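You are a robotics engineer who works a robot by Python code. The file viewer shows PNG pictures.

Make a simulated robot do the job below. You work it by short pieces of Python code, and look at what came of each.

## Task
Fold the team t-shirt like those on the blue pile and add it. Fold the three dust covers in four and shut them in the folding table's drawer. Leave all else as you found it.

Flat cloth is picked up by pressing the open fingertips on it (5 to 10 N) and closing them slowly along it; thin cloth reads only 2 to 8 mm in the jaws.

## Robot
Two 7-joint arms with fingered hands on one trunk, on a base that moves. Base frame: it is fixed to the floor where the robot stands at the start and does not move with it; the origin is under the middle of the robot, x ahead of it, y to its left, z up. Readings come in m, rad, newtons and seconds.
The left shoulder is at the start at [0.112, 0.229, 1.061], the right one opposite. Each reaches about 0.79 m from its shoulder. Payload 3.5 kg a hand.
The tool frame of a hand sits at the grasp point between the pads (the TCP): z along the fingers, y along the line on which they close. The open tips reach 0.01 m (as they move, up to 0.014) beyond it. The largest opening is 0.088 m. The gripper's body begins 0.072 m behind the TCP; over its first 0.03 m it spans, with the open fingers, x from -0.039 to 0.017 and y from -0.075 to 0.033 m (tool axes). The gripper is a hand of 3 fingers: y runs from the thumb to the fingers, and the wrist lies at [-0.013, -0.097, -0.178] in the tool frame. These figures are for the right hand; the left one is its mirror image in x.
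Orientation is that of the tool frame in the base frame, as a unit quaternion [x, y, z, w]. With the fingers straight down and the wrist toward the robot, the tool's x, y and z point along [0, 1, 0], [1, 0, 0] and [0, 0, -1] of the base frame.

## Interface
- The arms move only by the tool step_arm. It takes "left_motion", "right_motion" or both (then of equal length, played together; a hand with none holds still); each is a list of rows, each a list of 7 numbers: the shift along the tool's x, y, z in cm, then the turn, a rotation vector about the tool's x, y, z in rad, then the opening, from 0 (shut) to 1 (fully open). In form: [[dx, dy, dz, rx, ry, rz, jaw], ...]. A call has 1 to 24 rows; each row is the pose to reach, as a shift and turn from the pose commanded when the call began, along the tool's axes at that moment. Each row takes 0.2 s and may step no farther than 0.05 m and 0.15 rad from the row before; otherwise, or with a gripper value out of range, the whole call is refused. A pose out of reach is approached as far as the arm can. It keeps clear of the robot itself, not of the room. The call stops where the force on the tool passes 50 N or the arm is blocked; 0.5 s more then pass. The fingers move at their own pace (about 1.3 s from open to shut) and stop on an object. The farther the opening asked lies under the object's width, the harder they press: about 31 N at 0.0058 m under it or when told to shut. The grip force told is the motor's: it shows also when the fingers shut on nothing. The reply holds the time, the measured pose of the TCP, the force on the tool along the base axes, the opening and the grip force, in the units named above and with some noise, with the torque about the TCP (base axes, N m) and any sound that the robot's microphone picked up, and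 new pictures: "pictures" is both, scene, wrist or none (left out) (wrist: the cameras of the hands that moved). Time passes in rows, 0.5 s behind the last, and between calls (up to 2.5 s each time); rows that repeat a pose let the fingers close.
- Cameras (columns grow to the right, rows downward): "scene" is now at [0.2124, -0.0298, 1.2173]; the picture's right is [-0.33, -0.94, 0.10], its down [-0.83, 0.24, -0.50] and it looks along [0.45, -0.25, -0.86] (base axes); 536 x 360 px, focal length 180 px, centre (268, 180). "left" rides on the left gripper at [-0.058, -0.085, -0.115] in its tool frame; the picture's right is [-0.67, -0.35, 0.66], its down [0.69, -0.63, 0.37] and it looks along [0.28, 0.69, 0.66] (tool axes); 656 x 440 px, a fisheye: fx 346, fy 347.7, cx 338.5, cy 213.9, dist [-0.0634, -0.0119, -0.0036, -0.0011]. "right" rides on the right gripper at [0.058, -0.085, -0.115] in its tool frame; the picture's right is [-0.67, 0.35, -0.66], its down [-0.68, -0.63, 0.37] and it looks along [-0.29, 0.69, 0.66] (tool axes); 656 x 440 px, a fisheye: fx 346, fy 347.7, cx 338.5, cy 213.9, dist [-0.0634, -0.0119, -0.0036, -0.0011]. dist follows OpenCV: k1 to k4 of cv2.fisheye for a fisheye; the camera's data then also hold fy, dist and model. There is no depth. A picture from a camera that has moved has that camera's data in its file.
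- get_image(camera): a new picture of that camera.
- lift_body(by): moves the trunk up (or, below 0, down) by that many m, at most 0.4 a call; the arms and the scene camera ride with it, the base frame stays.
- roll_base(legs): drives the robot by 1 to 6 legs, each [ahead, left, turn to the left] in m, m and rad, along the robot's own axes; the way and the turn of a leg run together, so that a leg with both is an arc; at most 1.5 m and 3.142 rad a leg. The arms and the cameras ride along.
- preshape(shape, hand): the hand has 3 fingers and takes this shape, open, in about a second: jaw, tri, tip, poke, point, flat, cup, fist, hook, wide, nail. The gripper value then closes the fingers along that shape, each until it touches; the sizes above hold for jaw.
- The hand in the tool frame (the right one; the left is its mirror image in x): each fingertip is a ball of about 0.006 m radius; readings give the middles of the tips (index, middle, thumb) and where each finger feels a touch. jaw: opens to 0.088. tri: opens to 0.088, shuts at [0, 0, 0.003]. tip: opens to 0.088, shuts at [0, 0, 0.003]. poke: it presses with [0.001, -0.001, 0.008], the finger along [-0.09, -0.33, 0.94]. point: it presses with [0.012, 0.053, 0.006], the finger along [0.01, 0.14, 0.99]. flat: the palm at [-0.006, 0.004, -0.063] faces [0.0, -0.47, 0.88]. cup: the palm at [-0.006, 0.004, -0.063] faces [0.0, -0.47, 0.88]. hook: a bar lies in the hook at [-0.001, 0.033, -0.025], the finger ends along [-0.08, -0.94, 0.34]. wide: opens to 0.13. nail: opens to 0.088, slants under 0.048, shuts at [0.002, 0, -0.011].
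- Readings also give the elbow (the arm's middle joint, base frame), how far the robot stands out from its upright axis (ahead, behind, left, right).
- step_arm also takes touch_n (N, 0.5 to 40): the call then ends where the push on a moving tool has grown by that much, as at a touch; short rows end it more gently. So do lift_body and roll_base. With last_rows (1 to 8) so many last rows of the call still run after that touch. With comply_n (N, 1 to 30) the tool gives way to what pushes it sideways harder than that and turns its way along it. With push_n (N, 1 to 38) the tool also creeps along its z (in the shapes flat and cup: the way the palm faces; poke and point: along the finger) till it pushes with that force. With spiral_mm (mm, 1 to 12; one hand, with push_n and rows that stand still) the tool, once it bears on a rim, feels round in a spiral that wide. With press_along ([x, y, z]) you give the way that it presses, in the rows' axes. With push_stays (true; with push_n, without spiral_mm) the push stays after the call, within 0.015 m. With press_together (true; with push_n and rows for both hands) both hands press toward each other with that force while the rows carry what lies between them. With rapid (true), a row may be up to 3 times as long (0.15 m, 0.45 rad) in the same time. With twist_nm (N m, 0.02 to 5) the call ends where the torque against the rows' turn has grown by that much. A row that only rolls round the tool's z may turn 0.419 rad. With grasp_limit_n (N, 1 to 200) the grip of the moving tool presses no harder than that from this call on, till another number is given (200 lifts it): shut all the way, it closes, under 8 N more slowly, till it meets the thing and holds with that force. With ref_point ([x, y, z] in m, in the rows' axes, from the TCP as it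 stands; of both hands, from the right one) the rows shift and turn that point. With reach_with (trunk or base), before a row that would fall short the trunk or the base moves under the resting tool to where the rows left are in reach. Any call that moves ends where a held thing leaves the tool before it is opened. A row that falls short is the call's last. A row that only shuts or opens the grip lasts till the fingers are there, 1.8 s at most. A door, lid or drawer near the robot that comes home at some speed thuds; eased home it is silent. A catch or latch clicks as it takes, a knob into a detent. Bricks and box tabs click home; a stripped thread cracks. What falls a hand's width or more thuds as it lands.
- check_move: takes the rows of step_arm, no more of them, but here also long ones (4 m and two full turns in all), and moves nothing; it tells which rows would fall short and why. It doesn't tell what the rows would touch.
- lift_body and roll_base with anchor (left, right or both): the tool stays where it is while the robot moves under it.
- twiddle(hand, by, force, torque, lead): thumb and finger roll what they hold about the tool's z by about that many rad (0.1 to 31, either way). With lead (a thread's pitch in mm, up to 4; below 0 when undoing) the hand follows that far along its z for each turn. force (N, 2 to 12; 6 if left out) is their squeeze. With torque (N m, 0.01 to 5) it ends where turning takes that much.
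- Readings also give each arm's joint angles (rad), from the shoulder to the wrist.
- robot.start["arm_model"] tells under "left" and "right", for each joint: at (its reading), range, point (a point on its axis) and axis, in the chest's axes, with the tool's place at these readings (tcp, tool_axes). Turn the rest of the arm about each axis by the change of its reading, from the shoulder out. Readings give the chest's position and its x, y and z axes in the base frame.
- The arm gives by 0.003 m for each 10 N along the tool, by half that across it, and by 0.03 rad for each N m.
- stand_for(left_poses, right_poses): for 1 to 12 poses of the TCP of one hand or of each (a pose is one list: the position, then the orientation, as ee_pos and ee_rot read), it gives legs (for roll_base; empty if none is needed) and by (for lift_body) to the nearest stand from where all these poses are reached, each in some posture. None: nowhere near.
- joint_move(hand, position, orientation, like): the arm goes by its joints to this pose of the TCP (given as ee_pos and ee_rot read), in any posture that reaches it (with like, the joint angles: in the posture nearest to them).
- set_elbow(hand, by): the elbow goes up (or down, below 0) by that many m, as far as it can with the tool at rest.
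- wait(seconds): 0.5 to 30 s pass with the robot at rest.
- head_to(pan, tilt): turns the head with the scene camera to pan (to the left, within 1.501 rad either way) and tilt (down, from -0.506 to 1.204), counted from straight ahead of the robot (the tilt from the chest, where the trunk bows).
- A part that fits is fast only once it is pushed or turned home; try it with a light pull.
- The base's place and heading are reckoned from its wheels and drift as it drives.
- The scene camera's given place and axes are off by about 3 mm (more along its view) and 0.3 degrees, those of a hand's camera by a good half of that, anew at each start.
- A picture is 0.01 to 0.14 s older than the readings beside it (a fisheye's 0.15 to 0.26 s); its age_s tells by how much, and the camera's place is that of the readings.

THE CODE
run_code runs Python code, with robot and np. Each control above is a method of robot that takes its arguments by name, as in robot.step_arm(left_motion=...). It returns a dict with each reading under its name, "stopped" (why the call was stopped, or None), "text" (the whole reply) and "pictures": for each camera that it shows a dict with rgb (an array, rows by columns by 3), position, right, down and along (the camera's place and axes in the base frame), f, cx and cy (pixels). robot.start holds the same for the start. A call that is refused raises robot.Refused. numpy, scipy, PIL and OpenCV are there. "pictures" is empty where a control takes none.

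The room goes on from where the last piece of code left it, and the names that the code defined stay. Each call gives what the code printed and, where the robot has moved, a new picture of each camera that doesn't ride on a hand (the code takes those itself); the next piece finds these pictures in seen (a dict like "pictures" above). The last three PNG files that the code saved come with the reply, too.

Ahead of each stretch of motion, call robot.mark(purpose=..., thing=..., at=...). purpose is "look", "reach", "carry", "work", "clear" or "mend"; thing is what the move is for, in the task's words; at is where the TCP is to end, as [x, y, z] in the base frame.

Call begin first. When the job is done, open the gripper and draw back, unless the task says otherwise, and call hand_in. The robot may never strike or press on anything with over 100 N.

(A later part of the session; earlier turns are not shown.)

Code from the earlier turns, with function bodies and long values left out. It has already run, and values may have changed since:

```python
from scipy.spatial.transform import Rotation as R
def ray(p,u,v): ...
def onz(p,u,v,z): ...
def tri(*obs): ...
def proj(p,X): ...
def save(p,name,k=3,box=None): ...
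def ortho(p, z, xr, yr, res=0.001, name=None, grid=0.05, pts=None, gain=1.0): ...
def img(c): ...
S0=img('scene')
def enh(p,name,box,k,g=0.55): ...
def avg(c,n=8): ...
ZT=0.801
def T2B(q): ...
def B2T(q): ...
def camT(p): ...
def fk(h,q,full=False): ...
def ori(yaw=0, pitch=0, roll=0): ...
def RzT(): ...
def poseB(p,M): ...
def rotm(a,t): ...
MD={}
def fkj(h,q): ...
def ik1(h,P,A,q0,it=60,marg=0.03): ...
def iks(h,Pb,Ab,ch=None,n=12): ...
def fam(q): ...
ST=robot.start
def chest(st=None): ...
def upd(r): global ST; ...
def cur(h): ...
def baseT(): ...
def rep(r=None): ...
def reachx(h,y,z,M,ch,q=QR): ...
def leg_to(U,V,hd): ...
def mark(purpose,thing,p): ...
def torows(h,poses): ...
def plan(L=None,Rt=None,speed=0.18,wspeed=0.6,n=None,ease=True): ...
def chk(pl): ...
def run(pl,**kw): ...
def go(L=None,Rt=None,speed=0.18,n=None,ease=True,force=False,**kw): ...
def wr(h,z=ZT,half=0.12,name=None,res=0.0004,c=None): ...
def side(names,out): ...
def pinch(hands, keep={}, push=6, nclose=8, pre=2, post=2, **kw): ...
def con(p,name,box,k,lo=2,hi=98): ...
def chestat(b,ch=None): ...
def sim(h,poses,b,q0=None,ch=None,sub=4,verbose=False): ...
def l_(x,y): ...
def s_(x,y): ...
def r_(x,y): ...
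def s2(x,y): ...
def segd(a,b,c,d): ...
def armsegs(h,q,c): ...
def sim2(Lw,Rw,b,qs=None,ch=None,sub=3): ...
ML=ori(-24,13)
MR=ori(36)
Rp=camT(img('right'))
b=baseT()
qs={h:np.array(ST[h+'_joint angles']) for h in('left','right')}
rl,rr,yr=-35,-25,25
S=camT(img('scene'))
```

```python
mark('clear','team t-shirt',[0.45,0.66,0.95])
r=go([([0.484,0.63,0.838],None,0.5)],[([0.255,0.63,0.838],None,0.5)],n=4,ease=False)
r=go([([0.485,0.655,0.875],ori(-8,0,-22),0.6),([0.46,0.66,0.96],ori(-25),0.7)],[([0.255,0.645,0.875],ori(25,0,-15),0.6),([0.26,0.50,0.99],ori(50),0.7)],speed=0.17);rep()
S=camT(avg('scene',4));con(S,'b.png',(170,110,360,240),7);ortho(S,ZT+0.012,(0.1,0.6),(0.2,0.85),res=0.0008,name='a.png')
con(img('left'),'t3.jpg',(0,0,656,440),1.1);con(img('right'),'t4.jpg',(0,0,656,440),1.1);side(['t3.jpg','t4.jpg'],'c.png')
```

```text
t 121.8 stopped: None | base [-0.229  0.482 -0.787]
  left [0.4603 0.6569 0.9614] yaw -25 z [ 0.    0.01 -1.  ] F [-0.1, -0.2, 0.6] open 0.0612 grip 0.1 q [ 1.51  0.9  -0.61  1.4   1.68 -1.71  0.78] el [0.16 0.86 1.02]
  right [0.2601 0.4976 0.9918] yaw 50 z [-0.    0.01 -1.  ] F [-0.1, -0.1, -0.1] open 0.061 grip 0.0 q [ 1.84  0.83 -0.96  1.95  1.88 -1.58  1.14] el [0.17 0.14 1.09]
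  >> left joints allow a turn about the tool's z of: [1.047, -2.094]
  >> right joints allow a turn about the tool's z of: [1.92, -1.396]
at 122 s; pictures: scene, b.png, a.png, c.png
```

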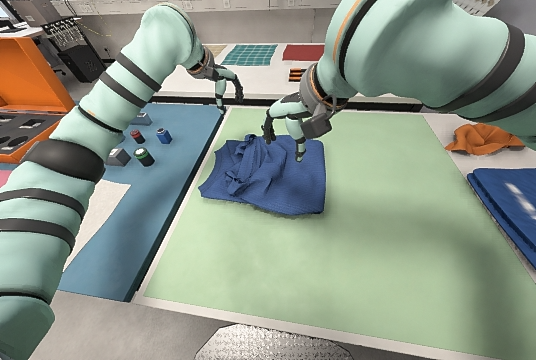

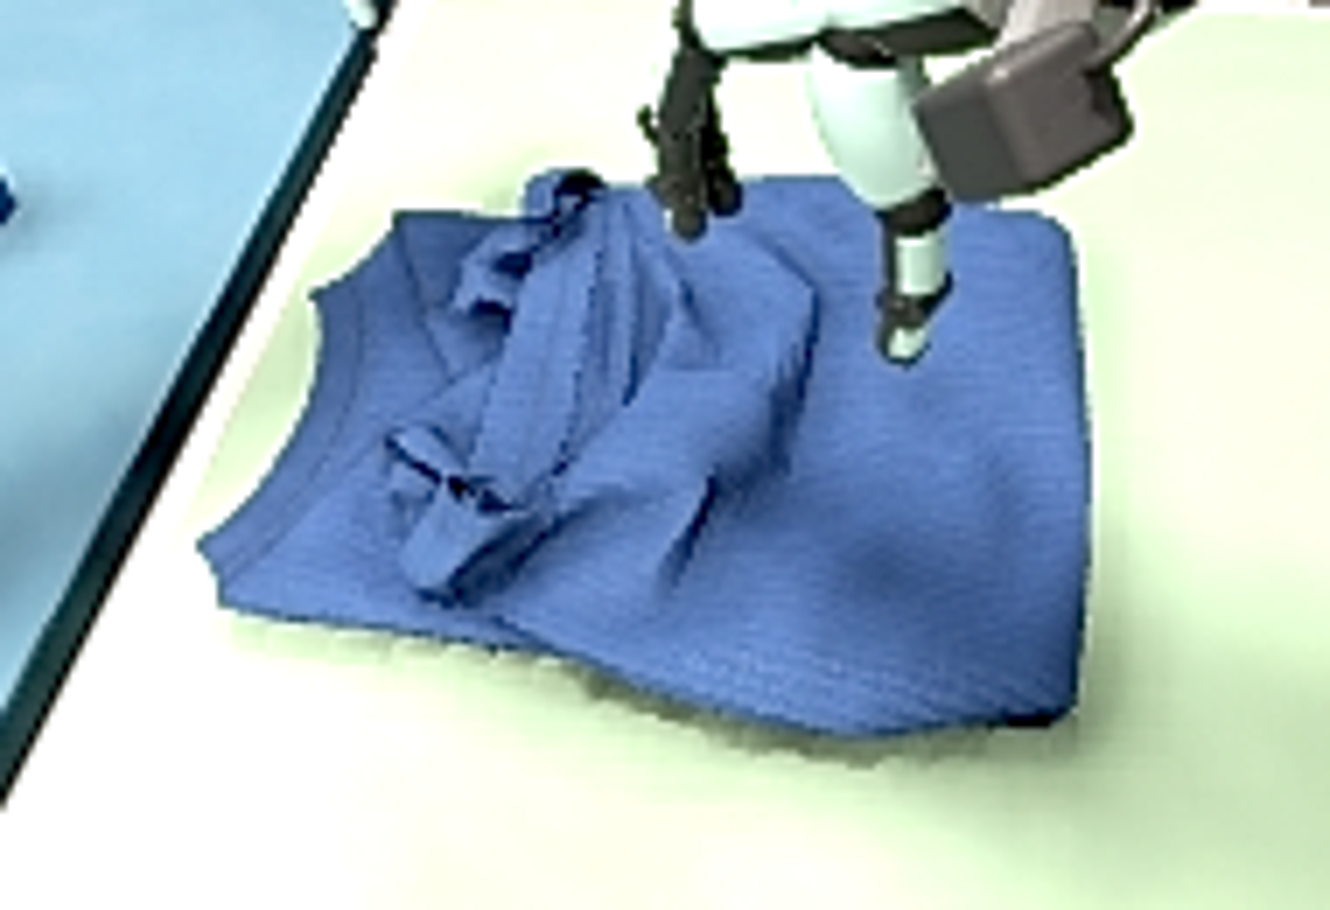

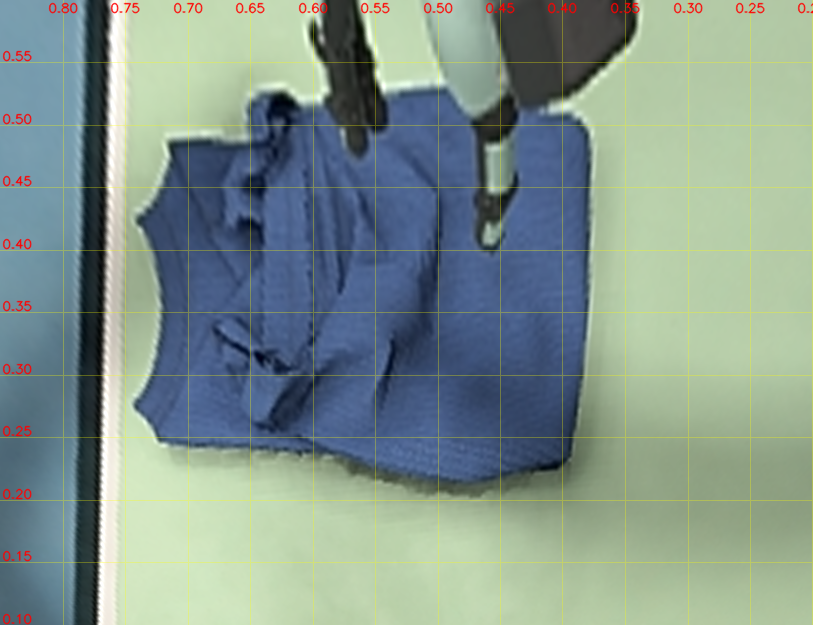

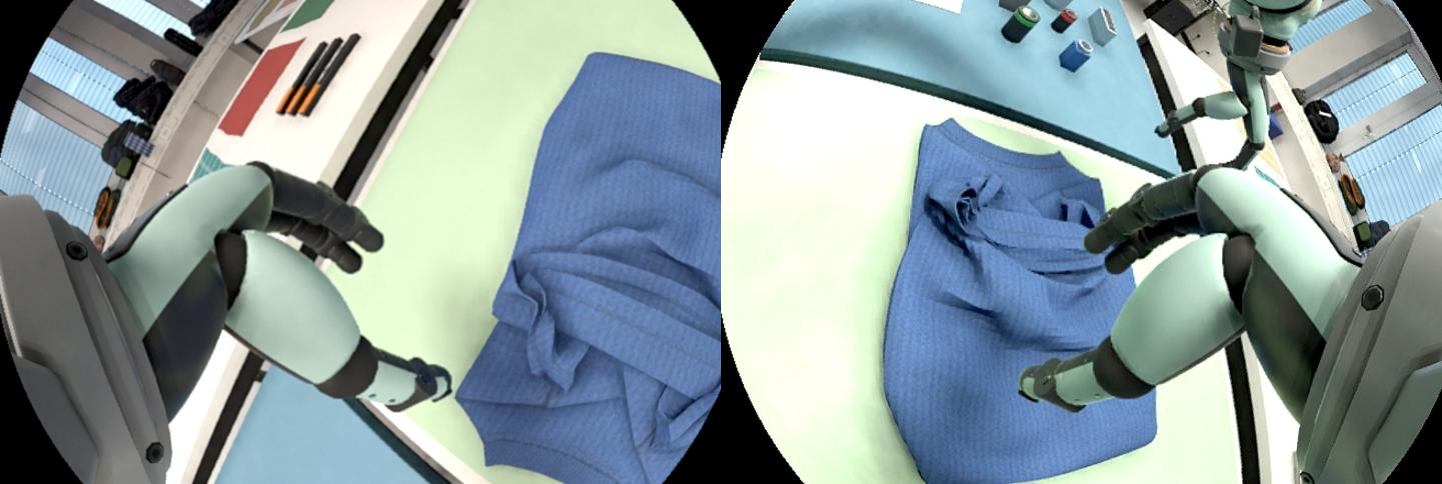

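```python
print('wall',[B2T(onz(S0,u/3,v/3,0)).round(3) for u,v in((1120,895),(995,545))],[B2T(onz(S0,u/3,v/3,0.1)).round(3) for u,v in((1120,895),(995,545))])
def headclear(qs,b):
    c=chestat(b);Rz=R.from_euler('z',b[2],degrees=True).as_matrix();H=Rz@np.array([0.14,0,1.23])+np.array([b[0],b[1],0])
    return round(min(segd(a[0],a[1],H,H)-a[2]-0.11 for h in qs for a in armsegs(h,qs[h],c)),3)
def minV(qs,b):
    c=chestat(b);return round(min(min(a[0][1],a[1][1])-a[2] for a in armsegs('right',qs['right'],c)),2)
q00={h:np.array(ST[h+'_joint angles']) for h in('left','right')}
for far in('left','right'):
 for hd in(0,-15,-28):
  for bU in(-0.17,-0.21):
   for bV in(-0.06,-0.13):
    b0=(-0.21 if hd else -0.229,0.48,hd);b1=(bU,bV,hd);dl=np.array([b0[0]-bU,b0[1]-bV,0])
    def W(h):
        sg=1 if h=='left' else -1
        if h==far: O=[ori(-70*sg,0,15*sg),ori(-70*sg,0,25*sg),ori(-80*sg,15*sg,10*sg)];P=[[0.48,0.39,0.812],[0.415,-0.36,1.21],[0.39,-0.02,0.86]]
        else: O=[ori(-90*sg),ori(-85*sg,0,0),ori(-90*sg,15*sg)];P=[[0.25,0.405,0.812],[0.185,-0.37,1.21],[0.16,-0.035,0.86]]
        return [(P[0],O[0]),(np.array(P[1])+dl,O[1])],[(P[1],O[1]),(P[2],O[2])]
    l0,l1=W('left');r0,r1=W('right')
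    w0,c0,e0,qs=sim2(l0,r0,b0,q00,sub=4);hc=headclear(qs,b0);mv=minV(qs,b1)
    w1,c1,e1,qs2=sim2(l1,r1,b1,qs,sub=4)
    print(far,hd,bU,bV,'err',w0,w1,'clear',c0,c1,'head',hc,'minV',mv,'elb',e0,e1)
```

```text
wall [array([-0.491, -0.753,  0.   ]), array([ 0.313, -0.767,  0.   ])] [array([-0.476, -0.693,  0.1  ]), array([ 0.262, -0.706,  0.1  ])]
left 0 -0.17 -0.06 err 0.148 0.148 clear 0.061 0.073 head 0.002 minV -0.64 elb 0.94 0.81
left 0 -0.17 -0.13 err 0.125 0.125 clear 0.061 0.057 head 0.012 minV -0.69 elb 0.94 0.81
left 0 -0.21 -0.06 err 0.149 0.149 clear 0.049 0.079 head -0.033 minV -0.64 elb 0.94 0.84
left 0 -0.21 -0.13 err 0.124 0.124 clear 0.061 0.062 head 0.023 minV -0.68 elb 0.94 0.83
left -15 -0.17 -0.06 err 0.123 0.183 clear 0.061 0.077 head -0.008 minV -0.64 elb 0.93 0.93
left -15 -0.17 -0.13 err 0.099 0.099 clear 0.061 0.072 head 0.062 minV -0.65 elb 0.93 0.86
left -15 -0.21 -0.06 err 0.116 0.116 clear 0.061 0.08 head 0.047 minV -0.59 elb 0.93 0.81
left -15 -0.21 -0.13 err 0.075 0.075 clear 0.061 0.068 head 0.039 minV -0.68 elb 0.93 0.86
left -28 -0.17 -0.06 err 0.106 0.106 clear 0.061 0.073 head 0.081 minV -0.62 elb 0.93 0.87
left -28 -0.17 -0.13 err 0.074 0.074 clear 0.061 0.063 head 0.111 minV -0.63 elb 0.93 0.88
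left -28 -0.21 -0.06 err 0.087 0.182 clear 0.061 0.05 head 0.05 minV -0.56 elb 0.93 0.95
left -28 -0.21 -0.13 err 0.058 0.058 clear 0.061 0.062 head 0.109 minV -0.61 elb 0.93 0.89
right 0 -0.17 -0.06 err 0.014 0.013 clear 0.03 0.03 head -0.06 minV -0.55 elb 0.9 0.76
right 0 -0.17 -0.13 err 0.0 0.002 clear 0.045 0.045 head 0.018 minV -0.6 elb 0.9 0.79
right 0 -0.21 -0.06 err 0.029 0.243 clear 0.019 -0.061 head -0.081 minV -0.52 elb 0.9 1.01
right 0 -0.21 -0.13 err 0.0 0.0 clear 0.031 0.031 head 0.007 minV -0.57 elb 0.9 0.85
right -15 -0.17 -0.06 err 0.0 0.043 clear -0.002 -0.002 head 0.036 minV -0.52 elb 0.89 0.79
right -15 -0.17 -0.13 err 0.0 0.033 clear 0.025 0.025 head 0.078 minV -0.56 elb 0.89 0.87
right -15 -0.21 -0.06 err 0.001 0.045 clear -0.052 -0.052 head 0.033 minV -0.48 elb 0.89 0.81
right -15 -0.21 -0.13 err 0.0 0.024 clear -0.006 -0.006 head 0.08 minV -0.51 elb 0.89 0.88
right -28 -0.17 -0.06 err 0.064 0.059 clear -0.055 -0.046 head 0.059 minV -0.48 elb 0.91 0.88
right -28 -0.17 -0.13 err 0.064 0.065 clear -0.03 -0.03 head 0.049 minV -0.48 elb 0.91 0.98
right -28 -0.21 -0.06 err 0.064 0.082 clear -0.034 -0.035 head 0.082 minV -0.49 elb 0.91 0.9
right -28 -0.21 -0.13 err 0.064 0.114 clear -0.018 -0.019 head 0.066 minV -0.49 elb 0.91 1.04
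at 122 s; pictures: none, as the robot has not moved
```

```python
def CHl(l):
    a=np.radians(max(0,16.5-113*l));return dict(p=np.array([-0.030+0.302*np.sin(a),-0.003,0.7488+l+0.302*np.cos(a)]),A=R.from_euler('y',a).as_matrix())
QN=np.array([1.6,1.1,-0.9,1.6,1.9,-1.5,0.3])
def ikr(h,P,A,q0,it=40):
    m=MD[h];q=np.array(q0,float)
    for k in range(3):
        q,e,pts=ik1(h,P,A,q,it=it)
        p,a,pts,J=fkj(h,q);N=np.eye(7)-np.linalg.pinv(J)@J
        mid=(m['lo']+m['hi'])/2;hw=(m['hi']-m['lo'])/2;g=-((q-mid)/hw)**5*1.0+0.4*(QN-q)*np.array([0.3,0.3,1,0,0.2,0.2,0])
        q=np.clip(q+np.clip(N@g*0.6,-0.2,0.2),m['lo']+0.03,m['hi']-0.03)
    return ik1(h,P,A,q,it=it)
def sim3(Lw,Rw,b,qs,l=0,sub=3):
    ch=CHl(l);c=chestat(b,ch);qs=dict(qs);worst=0;cl=9;el=9;hc=9;mv=9
    H=c['A']@np.array([0.02,0,0.21])+c['p']
    for i in range(len(Lw)):
        for t in ([1] if i==0 else np.linspace(0,1,sub+1)[1:]):
            for h,w in(('left',Lw),('right',Rw)):
                a=w[max(i-1,0)];bb=w[i];p=np.array(a[0])*(1-t)+np.array(bb[0])*t;M=a[1]@R.from_rotvec(t*R.from_matrix(a[1].T@bb[1]).as_rotvec()).as_matrix()
                qs[h],e,pts=ikr(h,c['A'].T@(p-c['p']),c['A'].T@M,qs[h],it=20);worst=max(worst,e);el=min(el,(c['A']@pts[3]+c['p'])[2])
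            sl=armsegs('left',qs['left'],c);sr=armsegs('right',qs['right'],c)
            cl=min(cl,min(segd(a[0],a[1],b_[0],b_[1])-a[2]-b_[2] for a in sl for b_ in sr))
            hc=min(hc,min(segd(a[0],a[1],H,H)-a[2]-0.10 for a in sl[1:]+sr[1:]));mv=min(mv,min(min(a[0][1],a[1][1])-a[2] for a in sr))
    return dict(err=round(float(worst),3),clear=round(float(cl),3),el=round(float(el),2),head=round(float(hc),3),minV=round(float(mv),2)),qs
for far in('left','right'):
 for hd in((-15,-30) if far=='left' else (0,)):
  for l in(0.08,0.15):
   for bV in(-0.12,-0.18):
    b1=(-0.17,bV,hd)
    def W(h):
        sg=1 if h=='left' else -1
        if h==far: O=[ori(-70*sg,20,25*sg),ori(-75*sg,10*sg+5,20*sg)];P=[[0.415,-0.35,1.21],[0.39,-0.03,0.86]]
        else: O=[ori(-85*sg,20,0),ori(-90*sg,10*sg+5)];P=[[0.185,-0.36,1.21],[0.16,-0.04,0.86]]
        return [(P[0],O[0]),(P[1],O[1])]
    o,qs=sim3(W('left'),W('right'),b1,{'left':QN,'right':QN},l,sub=4)
    print(far,hd,l,bV,o)
```

```text
left -15 0.08 -0.12 {'err': 0.002, 'clear': 0.093, 'el': 1.01, 'head': 0.214, 'minV': -0.65}
left -15 0.08 -0.18 {'err': 0.0, 'clear': 0.092, 'el': 1.03, 'head': 0.19, 'minV': -0.72}
left -15 0.15 -0.12 {'err': 0.0, 'clear': 0.092, 'el': 1.05, 'head': 0.291, 'minV': -0.67}
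left -15 0.15 -0.18 {'err': 0.0, 'clear': 0.093, 'el': 1.07, 'head': 0.284, 'minV': -0.71}
left -30 0.08 -0.12 {'err': 0.0, 'clear': 0.093, 'el': 1.03, 'head': 0.212, 'minV': -0.63}
left -30 0.08 -0.18 {'err': 0.0, 'clear': 0.092, 'el': 1.05, 'head': 0.191, 'minV': -0.68}
left -30 0.15 -0.12 {'err': 0.0, 'clear': 0.092, 'el': 1.06, 'head': 0.293, 'minV': -0.62}
left -30 0.15 -0.18 {'err': 0.0, 'clear': 0.093, 'el': 1.08, 'head': 0.256, 'minV': -0.66}
right 0 0.08 -0.12 {'err': 0.0, 'clear': 0.073, 'el': 1.02, 'head': 0.14, 'minV': -0.63}
right 0 0.08 -0.18 {'err': 0.0, 'clear': 0.073, 'el': 1.04, 'head': 0.118, 'minV': -0.67}
right 0 0.15 -0.12 {'err': 0.0, 'clear': 0.073, 'el': 1.05, 'head': 0.213, 'minV': -0.62}
right 0 0.15 -0.18 {'err': 0.002, 'clear': 0.072, 'el': 1.06, 'head': 0.202, 'minV': -0.66}
at 122 s; pictures: none, as the robot has not moved
```

```python
for hd,l,b0 in((-25,0.1,(-0.19,0.45)),(-20,0.1,(-0.18,0.45)),(-20,0.08,(-0.18,0.45)),(-15,0.1,(-0.17,0.45))):
    b0=(*b0,hd);b1=(-0.17,-0.11,hd);dl=np.array([b0[0]-b1[0],b0[1]-b1[1],0])
    LA=[([0.478,0.392,0.812],ori(-80,0,8)),(np.array([0.415,-0.35,1.21])+dl,ori(-75,20,22))];RA=[([0.255,0.405,0.812],ori(85)),(np.array([0.19,-0.36,1.21])+dl,ori(85,15))]
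    o,qs=sim3(LA,RA,b0,q00,l,sub=4);print(hd,l,o)
    o,qs=sim3([([0.415,-0.35,1.21],ori(-75,20,22)),([0.39,-0.03,0.86],ori(-80,20,10))],[([0.19,-0.36,1.21],ori(85,15)),([0.16,-0.04,0.86],ori(90,-20))],b1,qs,l,sub=4);print('    ',o,{h:qs[h].round(2) for h in qs})
```

```text
-25 0.1 {'err': 0.0, 'clear': 0.09, 'el': 1.02, 'head': 0.285, 'minV': -0.07}
     {'err': 0.0, 'clear': 0.106, 'el': 1.07, 'head': 0.229, 'minV': -0.63} {'left': array([ 0.35,  1.32, -0.55,  1.77,  2.19, -0.58, -0.99]), 'right': array([ 1.44, -0.11, -1.3 ,  1.37,  1.78, -1.53,  0.16])}
-20 0.1 {'err': 0.0, 'clear': 0.09, 'el': 1.01, 'head': 0.283, 'minV': -0.08}
     {'err': 0.0, 'clear': 0.106, 'el': 1.05, 'head': 0.23, 'minV': -0.64} {'left': array([ 0.51,  1.2 , -0.63,  1.71,  2.11, -0.68, -0.91]), 'right': array([ 1.41, -0.02, -1.3 ,  1.45,  1.75, -1.54,  0.24])}
-20 0.08 {'err': 0.006, 'clear': 0.09, 'el': 0.99, 'head': 0.262, 'minV': -0.09}
     {'err': 0.006, 'clear': 0.105, 'el': 1.05, 'head': 0.202, 'minV': -0.63} {'left': array([ 0.53,  1.29, -0.61,  1.79,  2.12, -0.64, -0.87]), 'right': array([ 1.5 ,  0.  , -1.28,  1.52,  1.8 , -1.56,  0.31])}
-15 0.1 {'err': 0.002, 'clear': 0.09, 'el': 1.01, 'head': 0.262, 'minV': -0.1}
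     {'err': 0.002, 'clear': 0.106, 'el': 1.03, 'head': 0.23, 'minV': -0.64} {'left': array([ 0.63,  1.07, -0.67,  1.63,  2.07, -0.77, -0.87]), 'right': array([ 1.37,  0.07, -1.29,  1.54,  1.73, -1.55,  0.32])}
at 122 s; pictures: none, as the robot has not moved
```

```python
mark('reach','team t-shirt',[0.47,0.39,1.06])
r=upd(robot.lift_body(by=0.1));print(r['chest position'],r['chest axes'])
r=upd(robot.roll_base(legs=[leg_to(-0.19,0.45,-20)]))
r=upd(robot.head_to(pan=0.12,tilt=0.82));rep()
S=camT(avg('scene',4));save(S,'b.png',2.5);ortho(S,ZT+0.012,(0.0,0.75),(-0.5,0.85),res=0.001,name='a.png')
con(img('left'),'t3.jpg',(0,0,656,440),1.1);con(img('right'),'t4.jpg',(0,0,656,440),1.1);side(['t3.jpg','t4.jpg'],'c.png')
```

```text
[0.3983, 0.4492, 1.1466] [[0.97, -0.195, -0.1449], [0.197, 0.9804, -0.0005], [0.1422, -0.0281, 0.9894]]
t 126.6 stopped: None | base [ -0.187   0.453 -19.867]
  left [0.5192 0.3952 1.061 ] yaw -44 z [ 0.  0. -1.] F [-0.4, 0.2, 0.5] open 0.0613 grip 0.1 q [ 1.43  0.76 -0.66  1.13  1.61 -1.59  0.59] el [0.26 0.66 1.14]
  right [0.2798 0.3099 1.0912] yaw 31 z [-0.01  0.   -1.  ] F [-1.2, -0.3, -0.3] open 0.061 grip 0.0 q [ 1.77  0.8  -1.13  1.79  1.86 -1.37  0.93] el [0.03 0.02 1.22]
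at 127 s; pictures: scene, b.png, a.png, c.png
```

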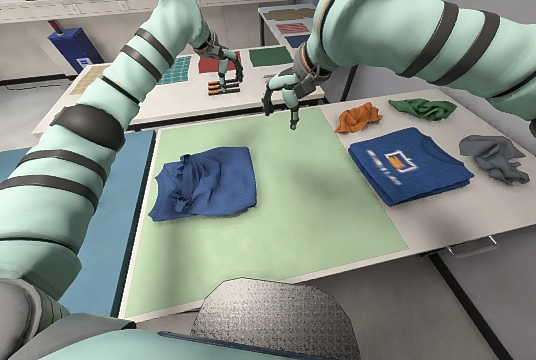

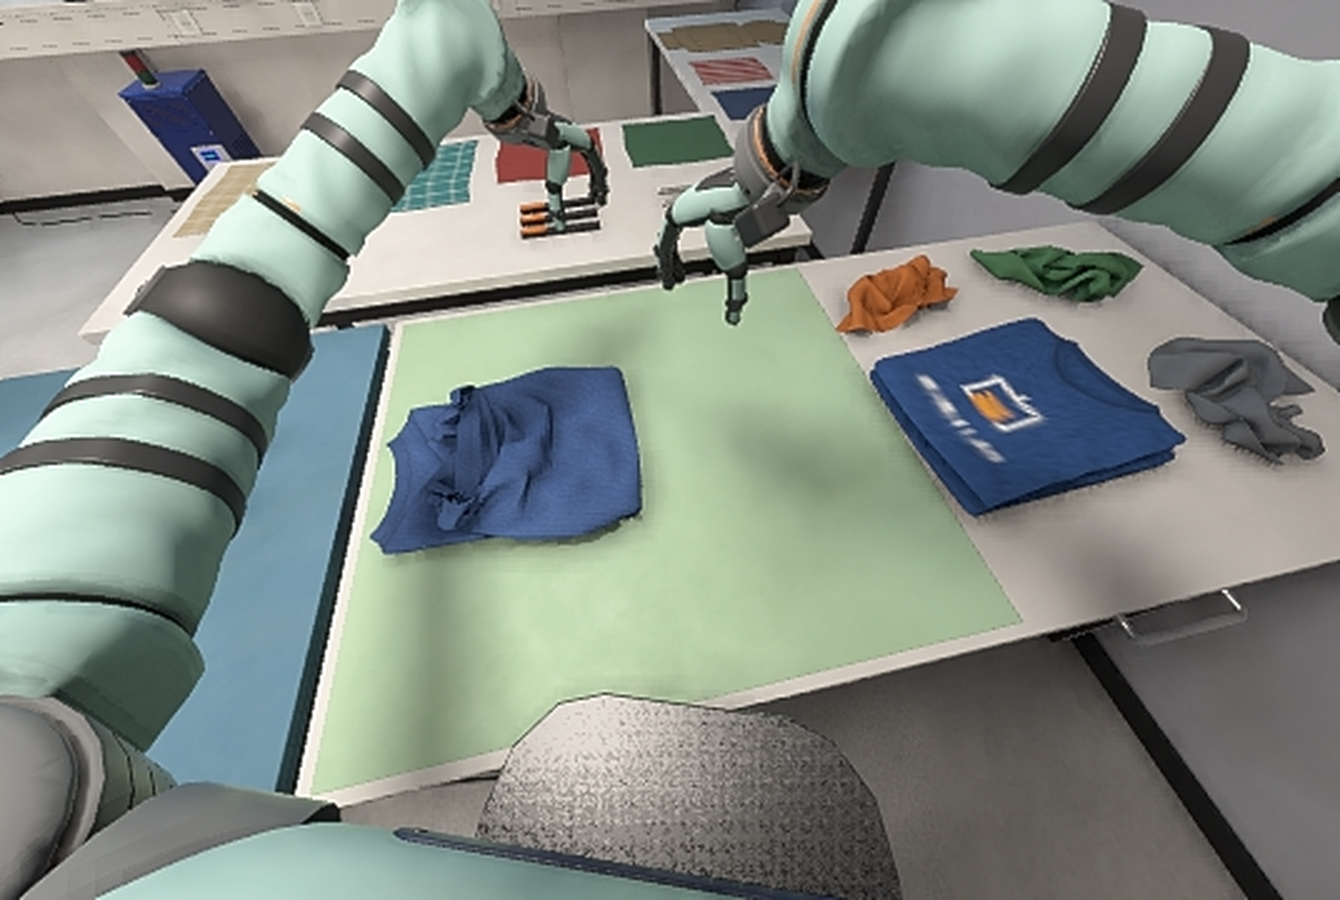

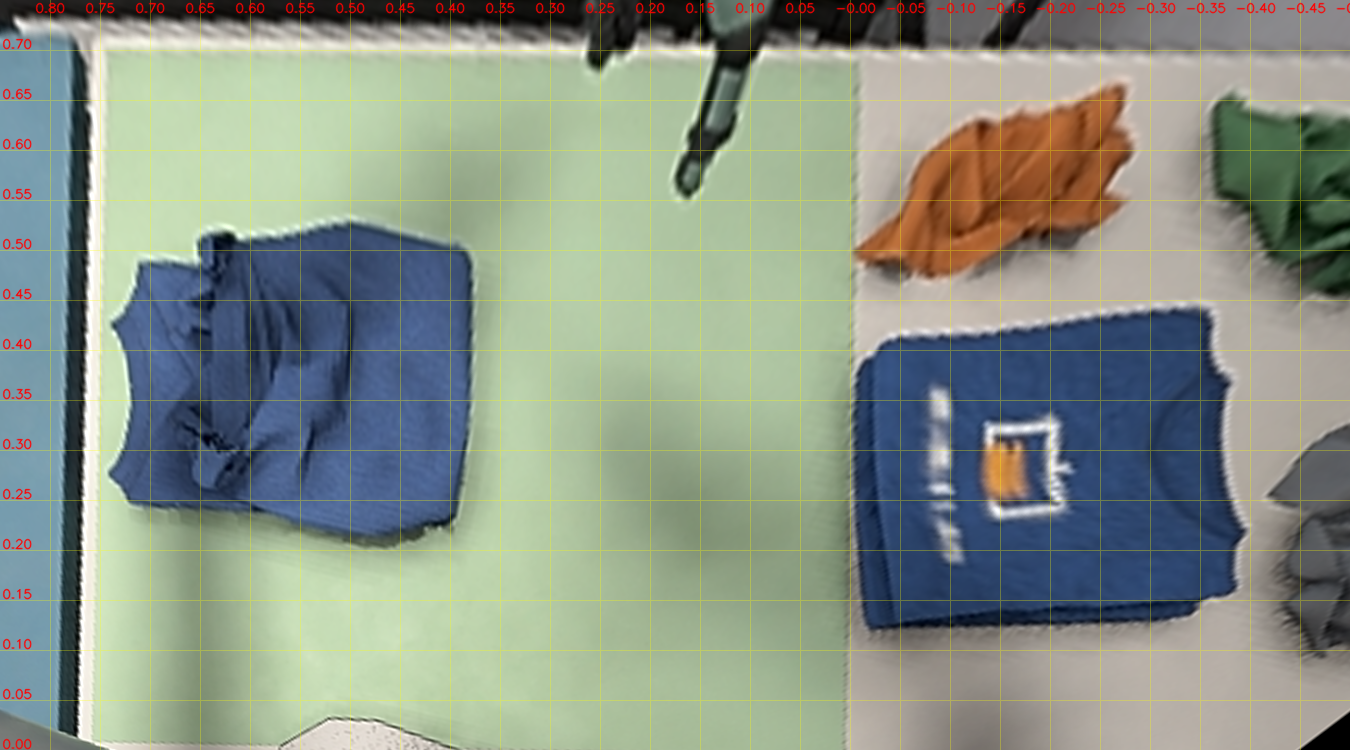

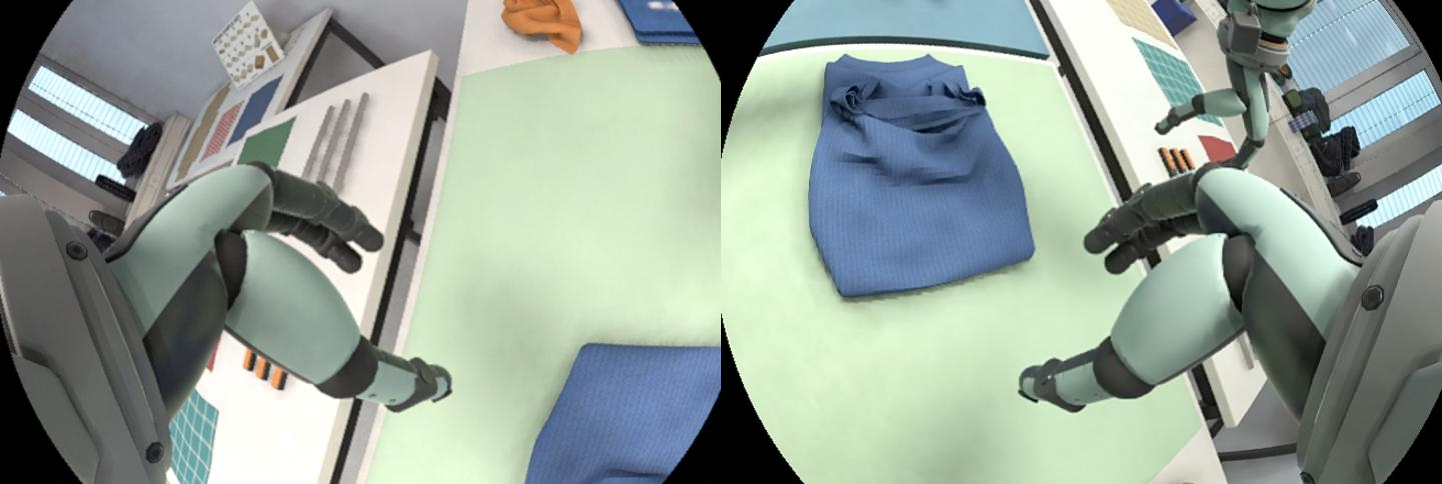

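```python
Rp=camT(img('right'));Lp=camT(img('left'))
print(tri((S,641/2.5,513/2.5),(Rp,(843-721)/1.1,295/1.1)),tri((S,622/2.5,369/2.5),(Rp,(1033-721)/1.1,257/1.1),(Lp,583/1.1,346/1.1)))
mark('reach','team t-shirt',[0.472,0.40,0.85])
r=go([([0.49,0.398,0.95],ori(-70),0.5),([0.472,0.399,0.85],ori(-86,0,5),0.44)],[([0.26,0.38,0.96],ori(65),0.5),([0.255,0.41,0.85],ori(88),0.44)],speed=0.18);rep()
Lp=wr('left',z=0.81,name='t1.jpg',half=0.09,res=0.0003);Rp=wr('right',z=0.81,name='t2.jpg',half=0.09,res=0.0003);side(['t1.jpg','t2.jpg'],'a.png')
side([Lp['rgb'],Rp['rgb']],'b.png')
```

```text
(array([0.2319, 0.3961, 0.8017]), [0.0008, 0.0008]) (array([0.4861, 0.3772, 0.8171]), [0.0015, 0.0011, 0.0021])
t 129.1 stopped: None | base [ -0.187   0.453 -19.867]
  left [0.4723 0.3995 0.8486] yaw -86 z [ 0.08  0.01 -1.  ] F [0.2, 0.0, 0.3] open 0.0391 grip 0.1 q [ 1.04  0.61 -0.56  1.06  1.71 -1.38 -0.47] el [0.23 0.67 1.02]
  right [0.2541 0.4106 0.8509] yaw 88 z [ 0. -0. -1.] F [0.3, -0.5, 0.4] open 0.039 grip 0.1 q [ 1.29  0.33 -1.15  1.4   1.92 -1.26 -0.38] el [0.07 0.1  1.04]
  >> left joints allow a turn about the tool's z of: [0.524, -2.793]
  >> right joints allow a turn about the tool's z of: [2.443, -1.222]
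at 129 s; pictures: scene, a.png, b.png
```

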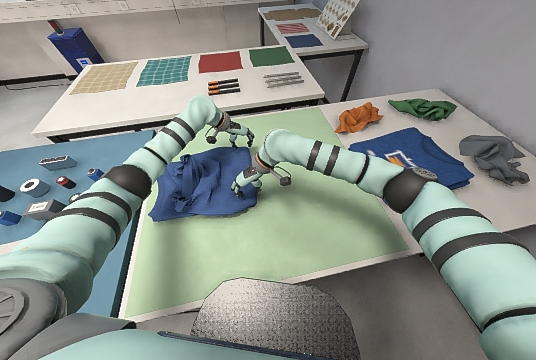

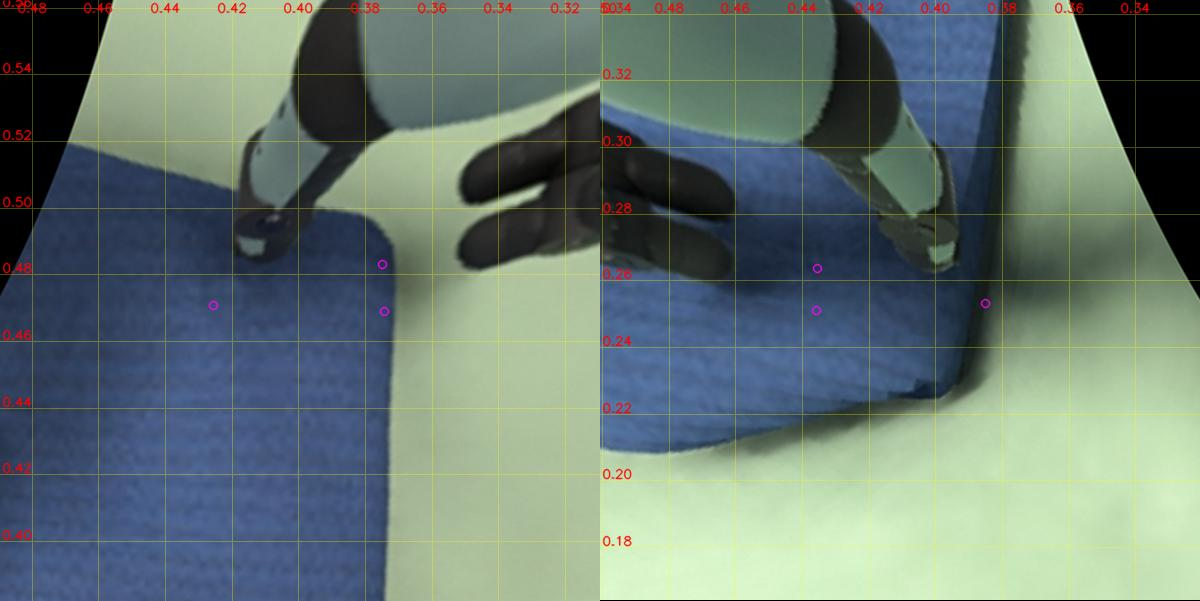

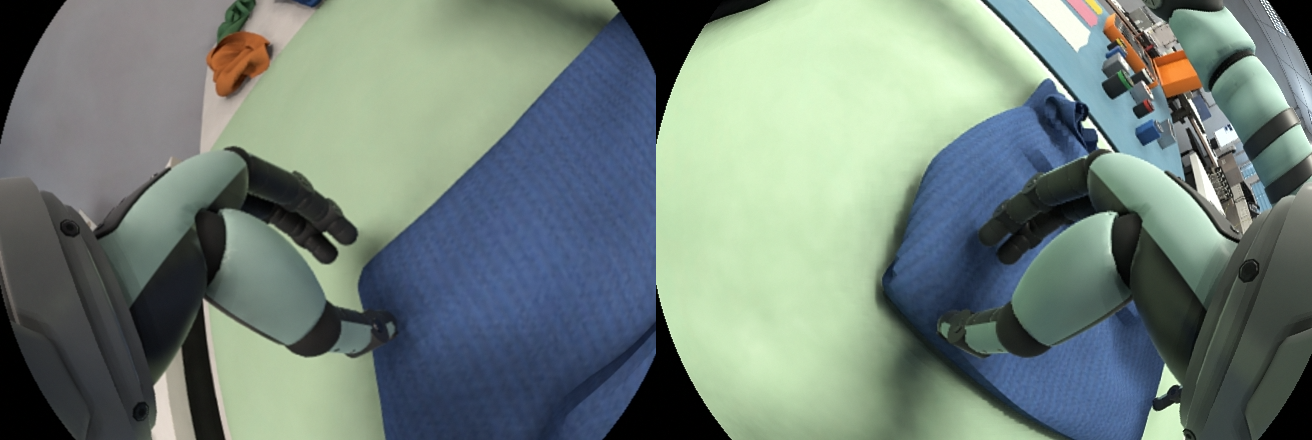

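```python
mark('reach','team t-shirt',[0.466,0.41,0.812])
r=go([([0.466,0.393,0.832],),([0.466,0.393,0.8165],)],[([0.253,0.4045,0.832],),([0.253,0.4045,0.8165],)],n=4,ease=False)
r=pinch(['left','right'],{'left':-1.05,'right':0.8},pre=3,nclose=7,push=7);rep()
print(ST['left_fingertips'],ST['right_fingertips'])
con(img('left'),'t1.jpg',(220,100,560,440),2);con(img('right'),'t2.jpg',(96,100,436,440),2);side(['t1.jpg','t2.jpg'],'a.png')
```

```text
t 133.3 stopped: None | base [ -0.187   0.453 -19.867]
  left [0.4638 0.4107 0.815 ] yaw -86 z [ 0.09  0.01 -1.  ] F [-0.5, -2.7, 7.0] open 0.0084 grip 30.9 q [ 0.98  0.6  -0.55  1.06  1.68 -1.32 -0.54] el [0.22 0.68 1.  ]
  right [0.2539 0.4158 0.8156] yaw 88 z [ 0.01  0.   -1.  ] F [-0.6, -0.9, 7.4] open 0.0089 grip 31.1 q [ 1.23  0.28 -1.16  1.32  1.87 -1.22 -0.46] el [0.06 0.12 1.02]
  >> left joints allow a turn about the tool's z of: [0.524, -2.793]
  >> right joints allow a turn about the tool's z of: [2.443, -1.047]
[[-0.0048, 0.008, 0.003], [0.0078, 0.0101, 0.0023], [-0.0003, -0.0041, -0.0011]] [[0.0047, 0.0067, 0.0022], [-0.0076, 0.0089, 0.0013], [0.0006, -0.0038, -0.0007]]
at 134 s; pictures: scene, a.png
```

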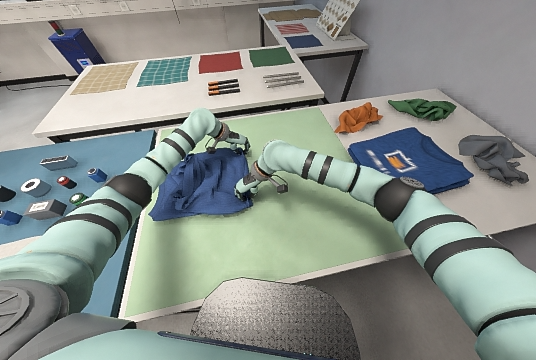

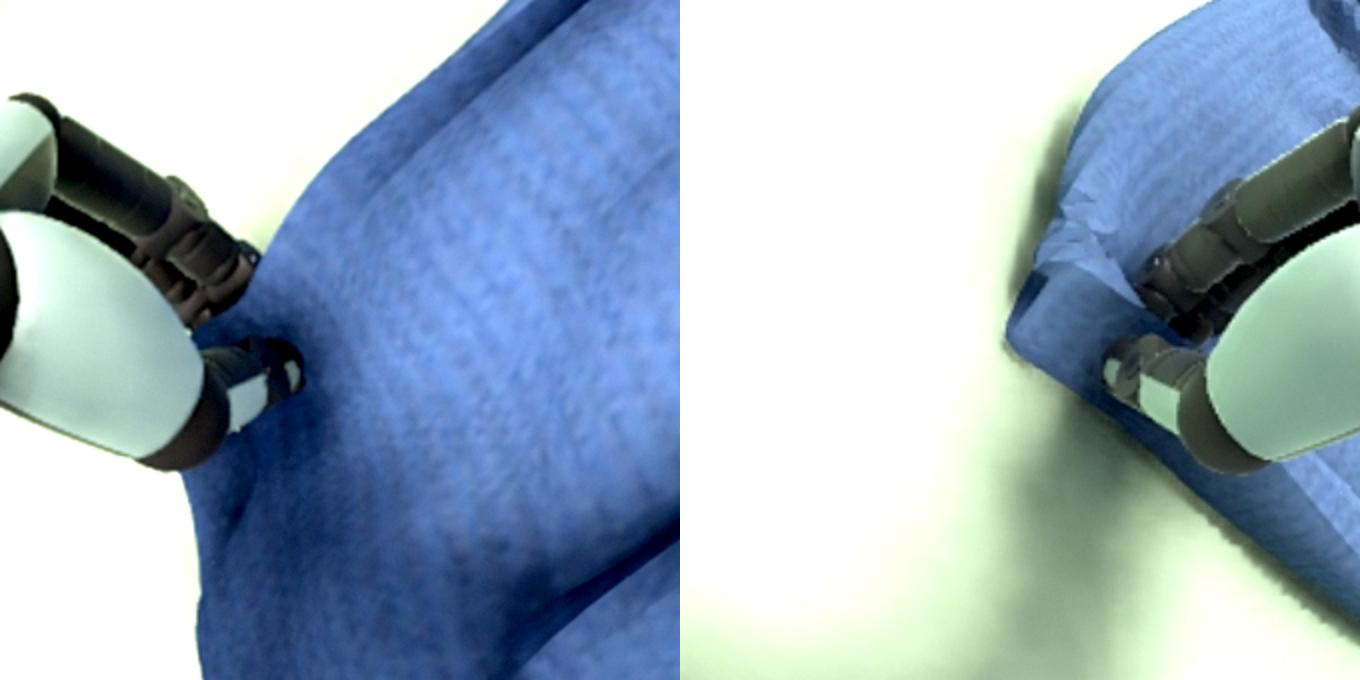

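```python
mark('carry','team t-shirt',[0.43,0.215,1.215])
Lw=[([0.463,0.412,0.89],ori(-86,0,6)),([0.455,0.385,1.04],ori(-82,8,13)),([0.444,0.33,1.16],ori(-78,16,19)),([0.43,0.215,1.215],ori(-76,20,22))]
Rw=[([0.252,0.417,0.89],ori(88)),([0.243,0.385,1.04],ori(87,6)),([0.232,0.325,1.16],ori(86,12)),([0.218,0.205,1.215],ori(85,15))]
pl=plan(Lw,Rw,speed=0.13);t=chk(pl);print(t)
if 'short' not in t:
    r=run(pl);rep()
    save(img('scene'),'a.png',2.5)
    con(img('left'),'t3.jpg',(0,0,656,440),1.1);con(img('right'),'t4.jpg',(0,0,656,440),1.1);side(['t3.jpg','t4.jpg'],'c.png')
```

```text
every row is in reach
t 139.1 stopped: None | base [ -0.187   0.453 -19.867]
  left [0.4293 0.2171 1.2125] yaw -84 z [ 0.43 -0.25 -0.87] F [-1.0, -0.1, -1.0] open 0.0017 grip 30.9 q [ 1.66  0.52 -0.59  1.2   1.52 -1.38  0.11] el [0.26 0.57 1.18]
  right [0.2213 0.209  1.212 ] yaw 85 z [ 0.01  0.25 -0.97] F [-0.3, -0.6, -0.5] open 0.0017 grip 30.5 q [ 1.58  0.9  -0.61  1.43  2.86 -1.94 -0.09] el [ 0.01 -0.02  1.19]
  >> left joints allow a turn about the tool's z of: [0.698, -2.269]
  >> right joints allow a turn about the tool's z of: [2.967, 0.0]
at 141 s; pictures: scene, a.png, c.png
```

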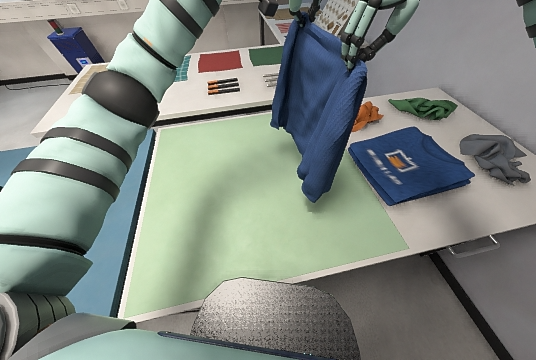

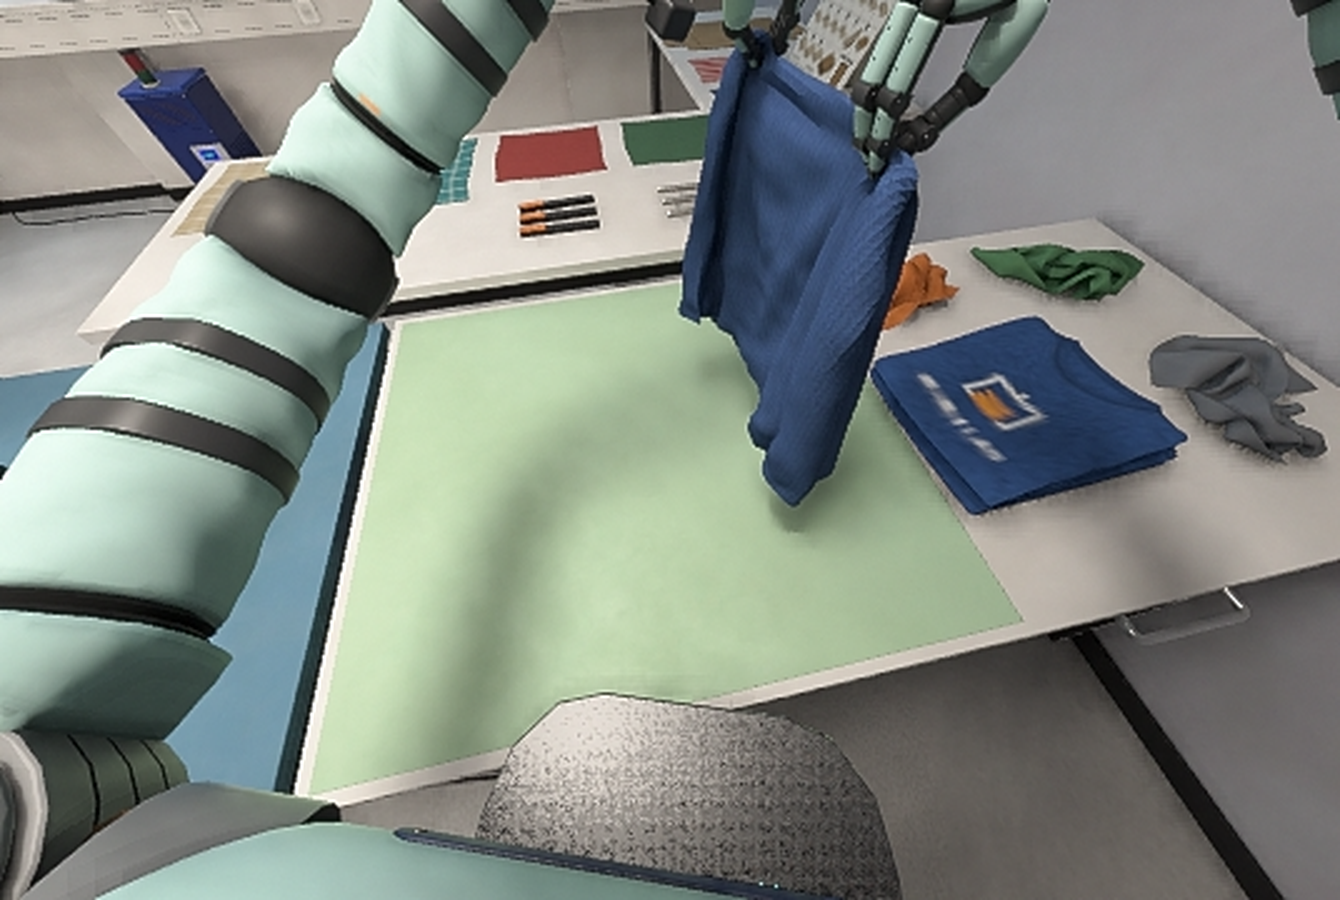

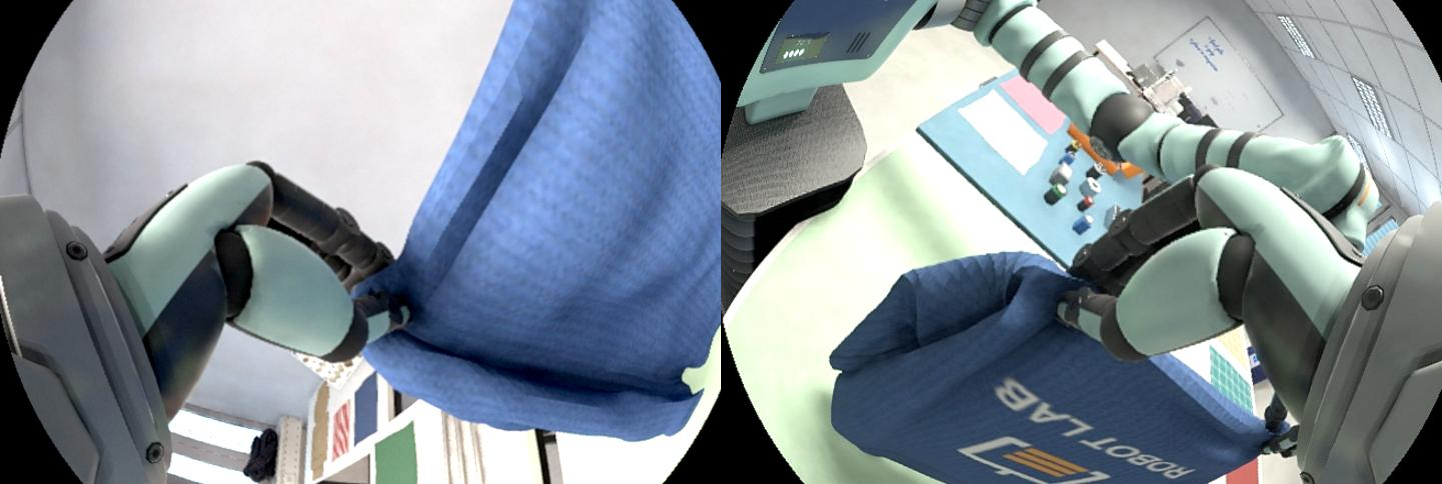

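```python
S=camT(avg('scene',3));Rp=camT(avg('right',3))
enh(Rp,'a.png',(0,0,220,320),4,g=0.7);enh(S,'b.png',(170,260,400,360),6,g=0.7)
```

```text
at 141 s; pictures: a.png, b.png
```

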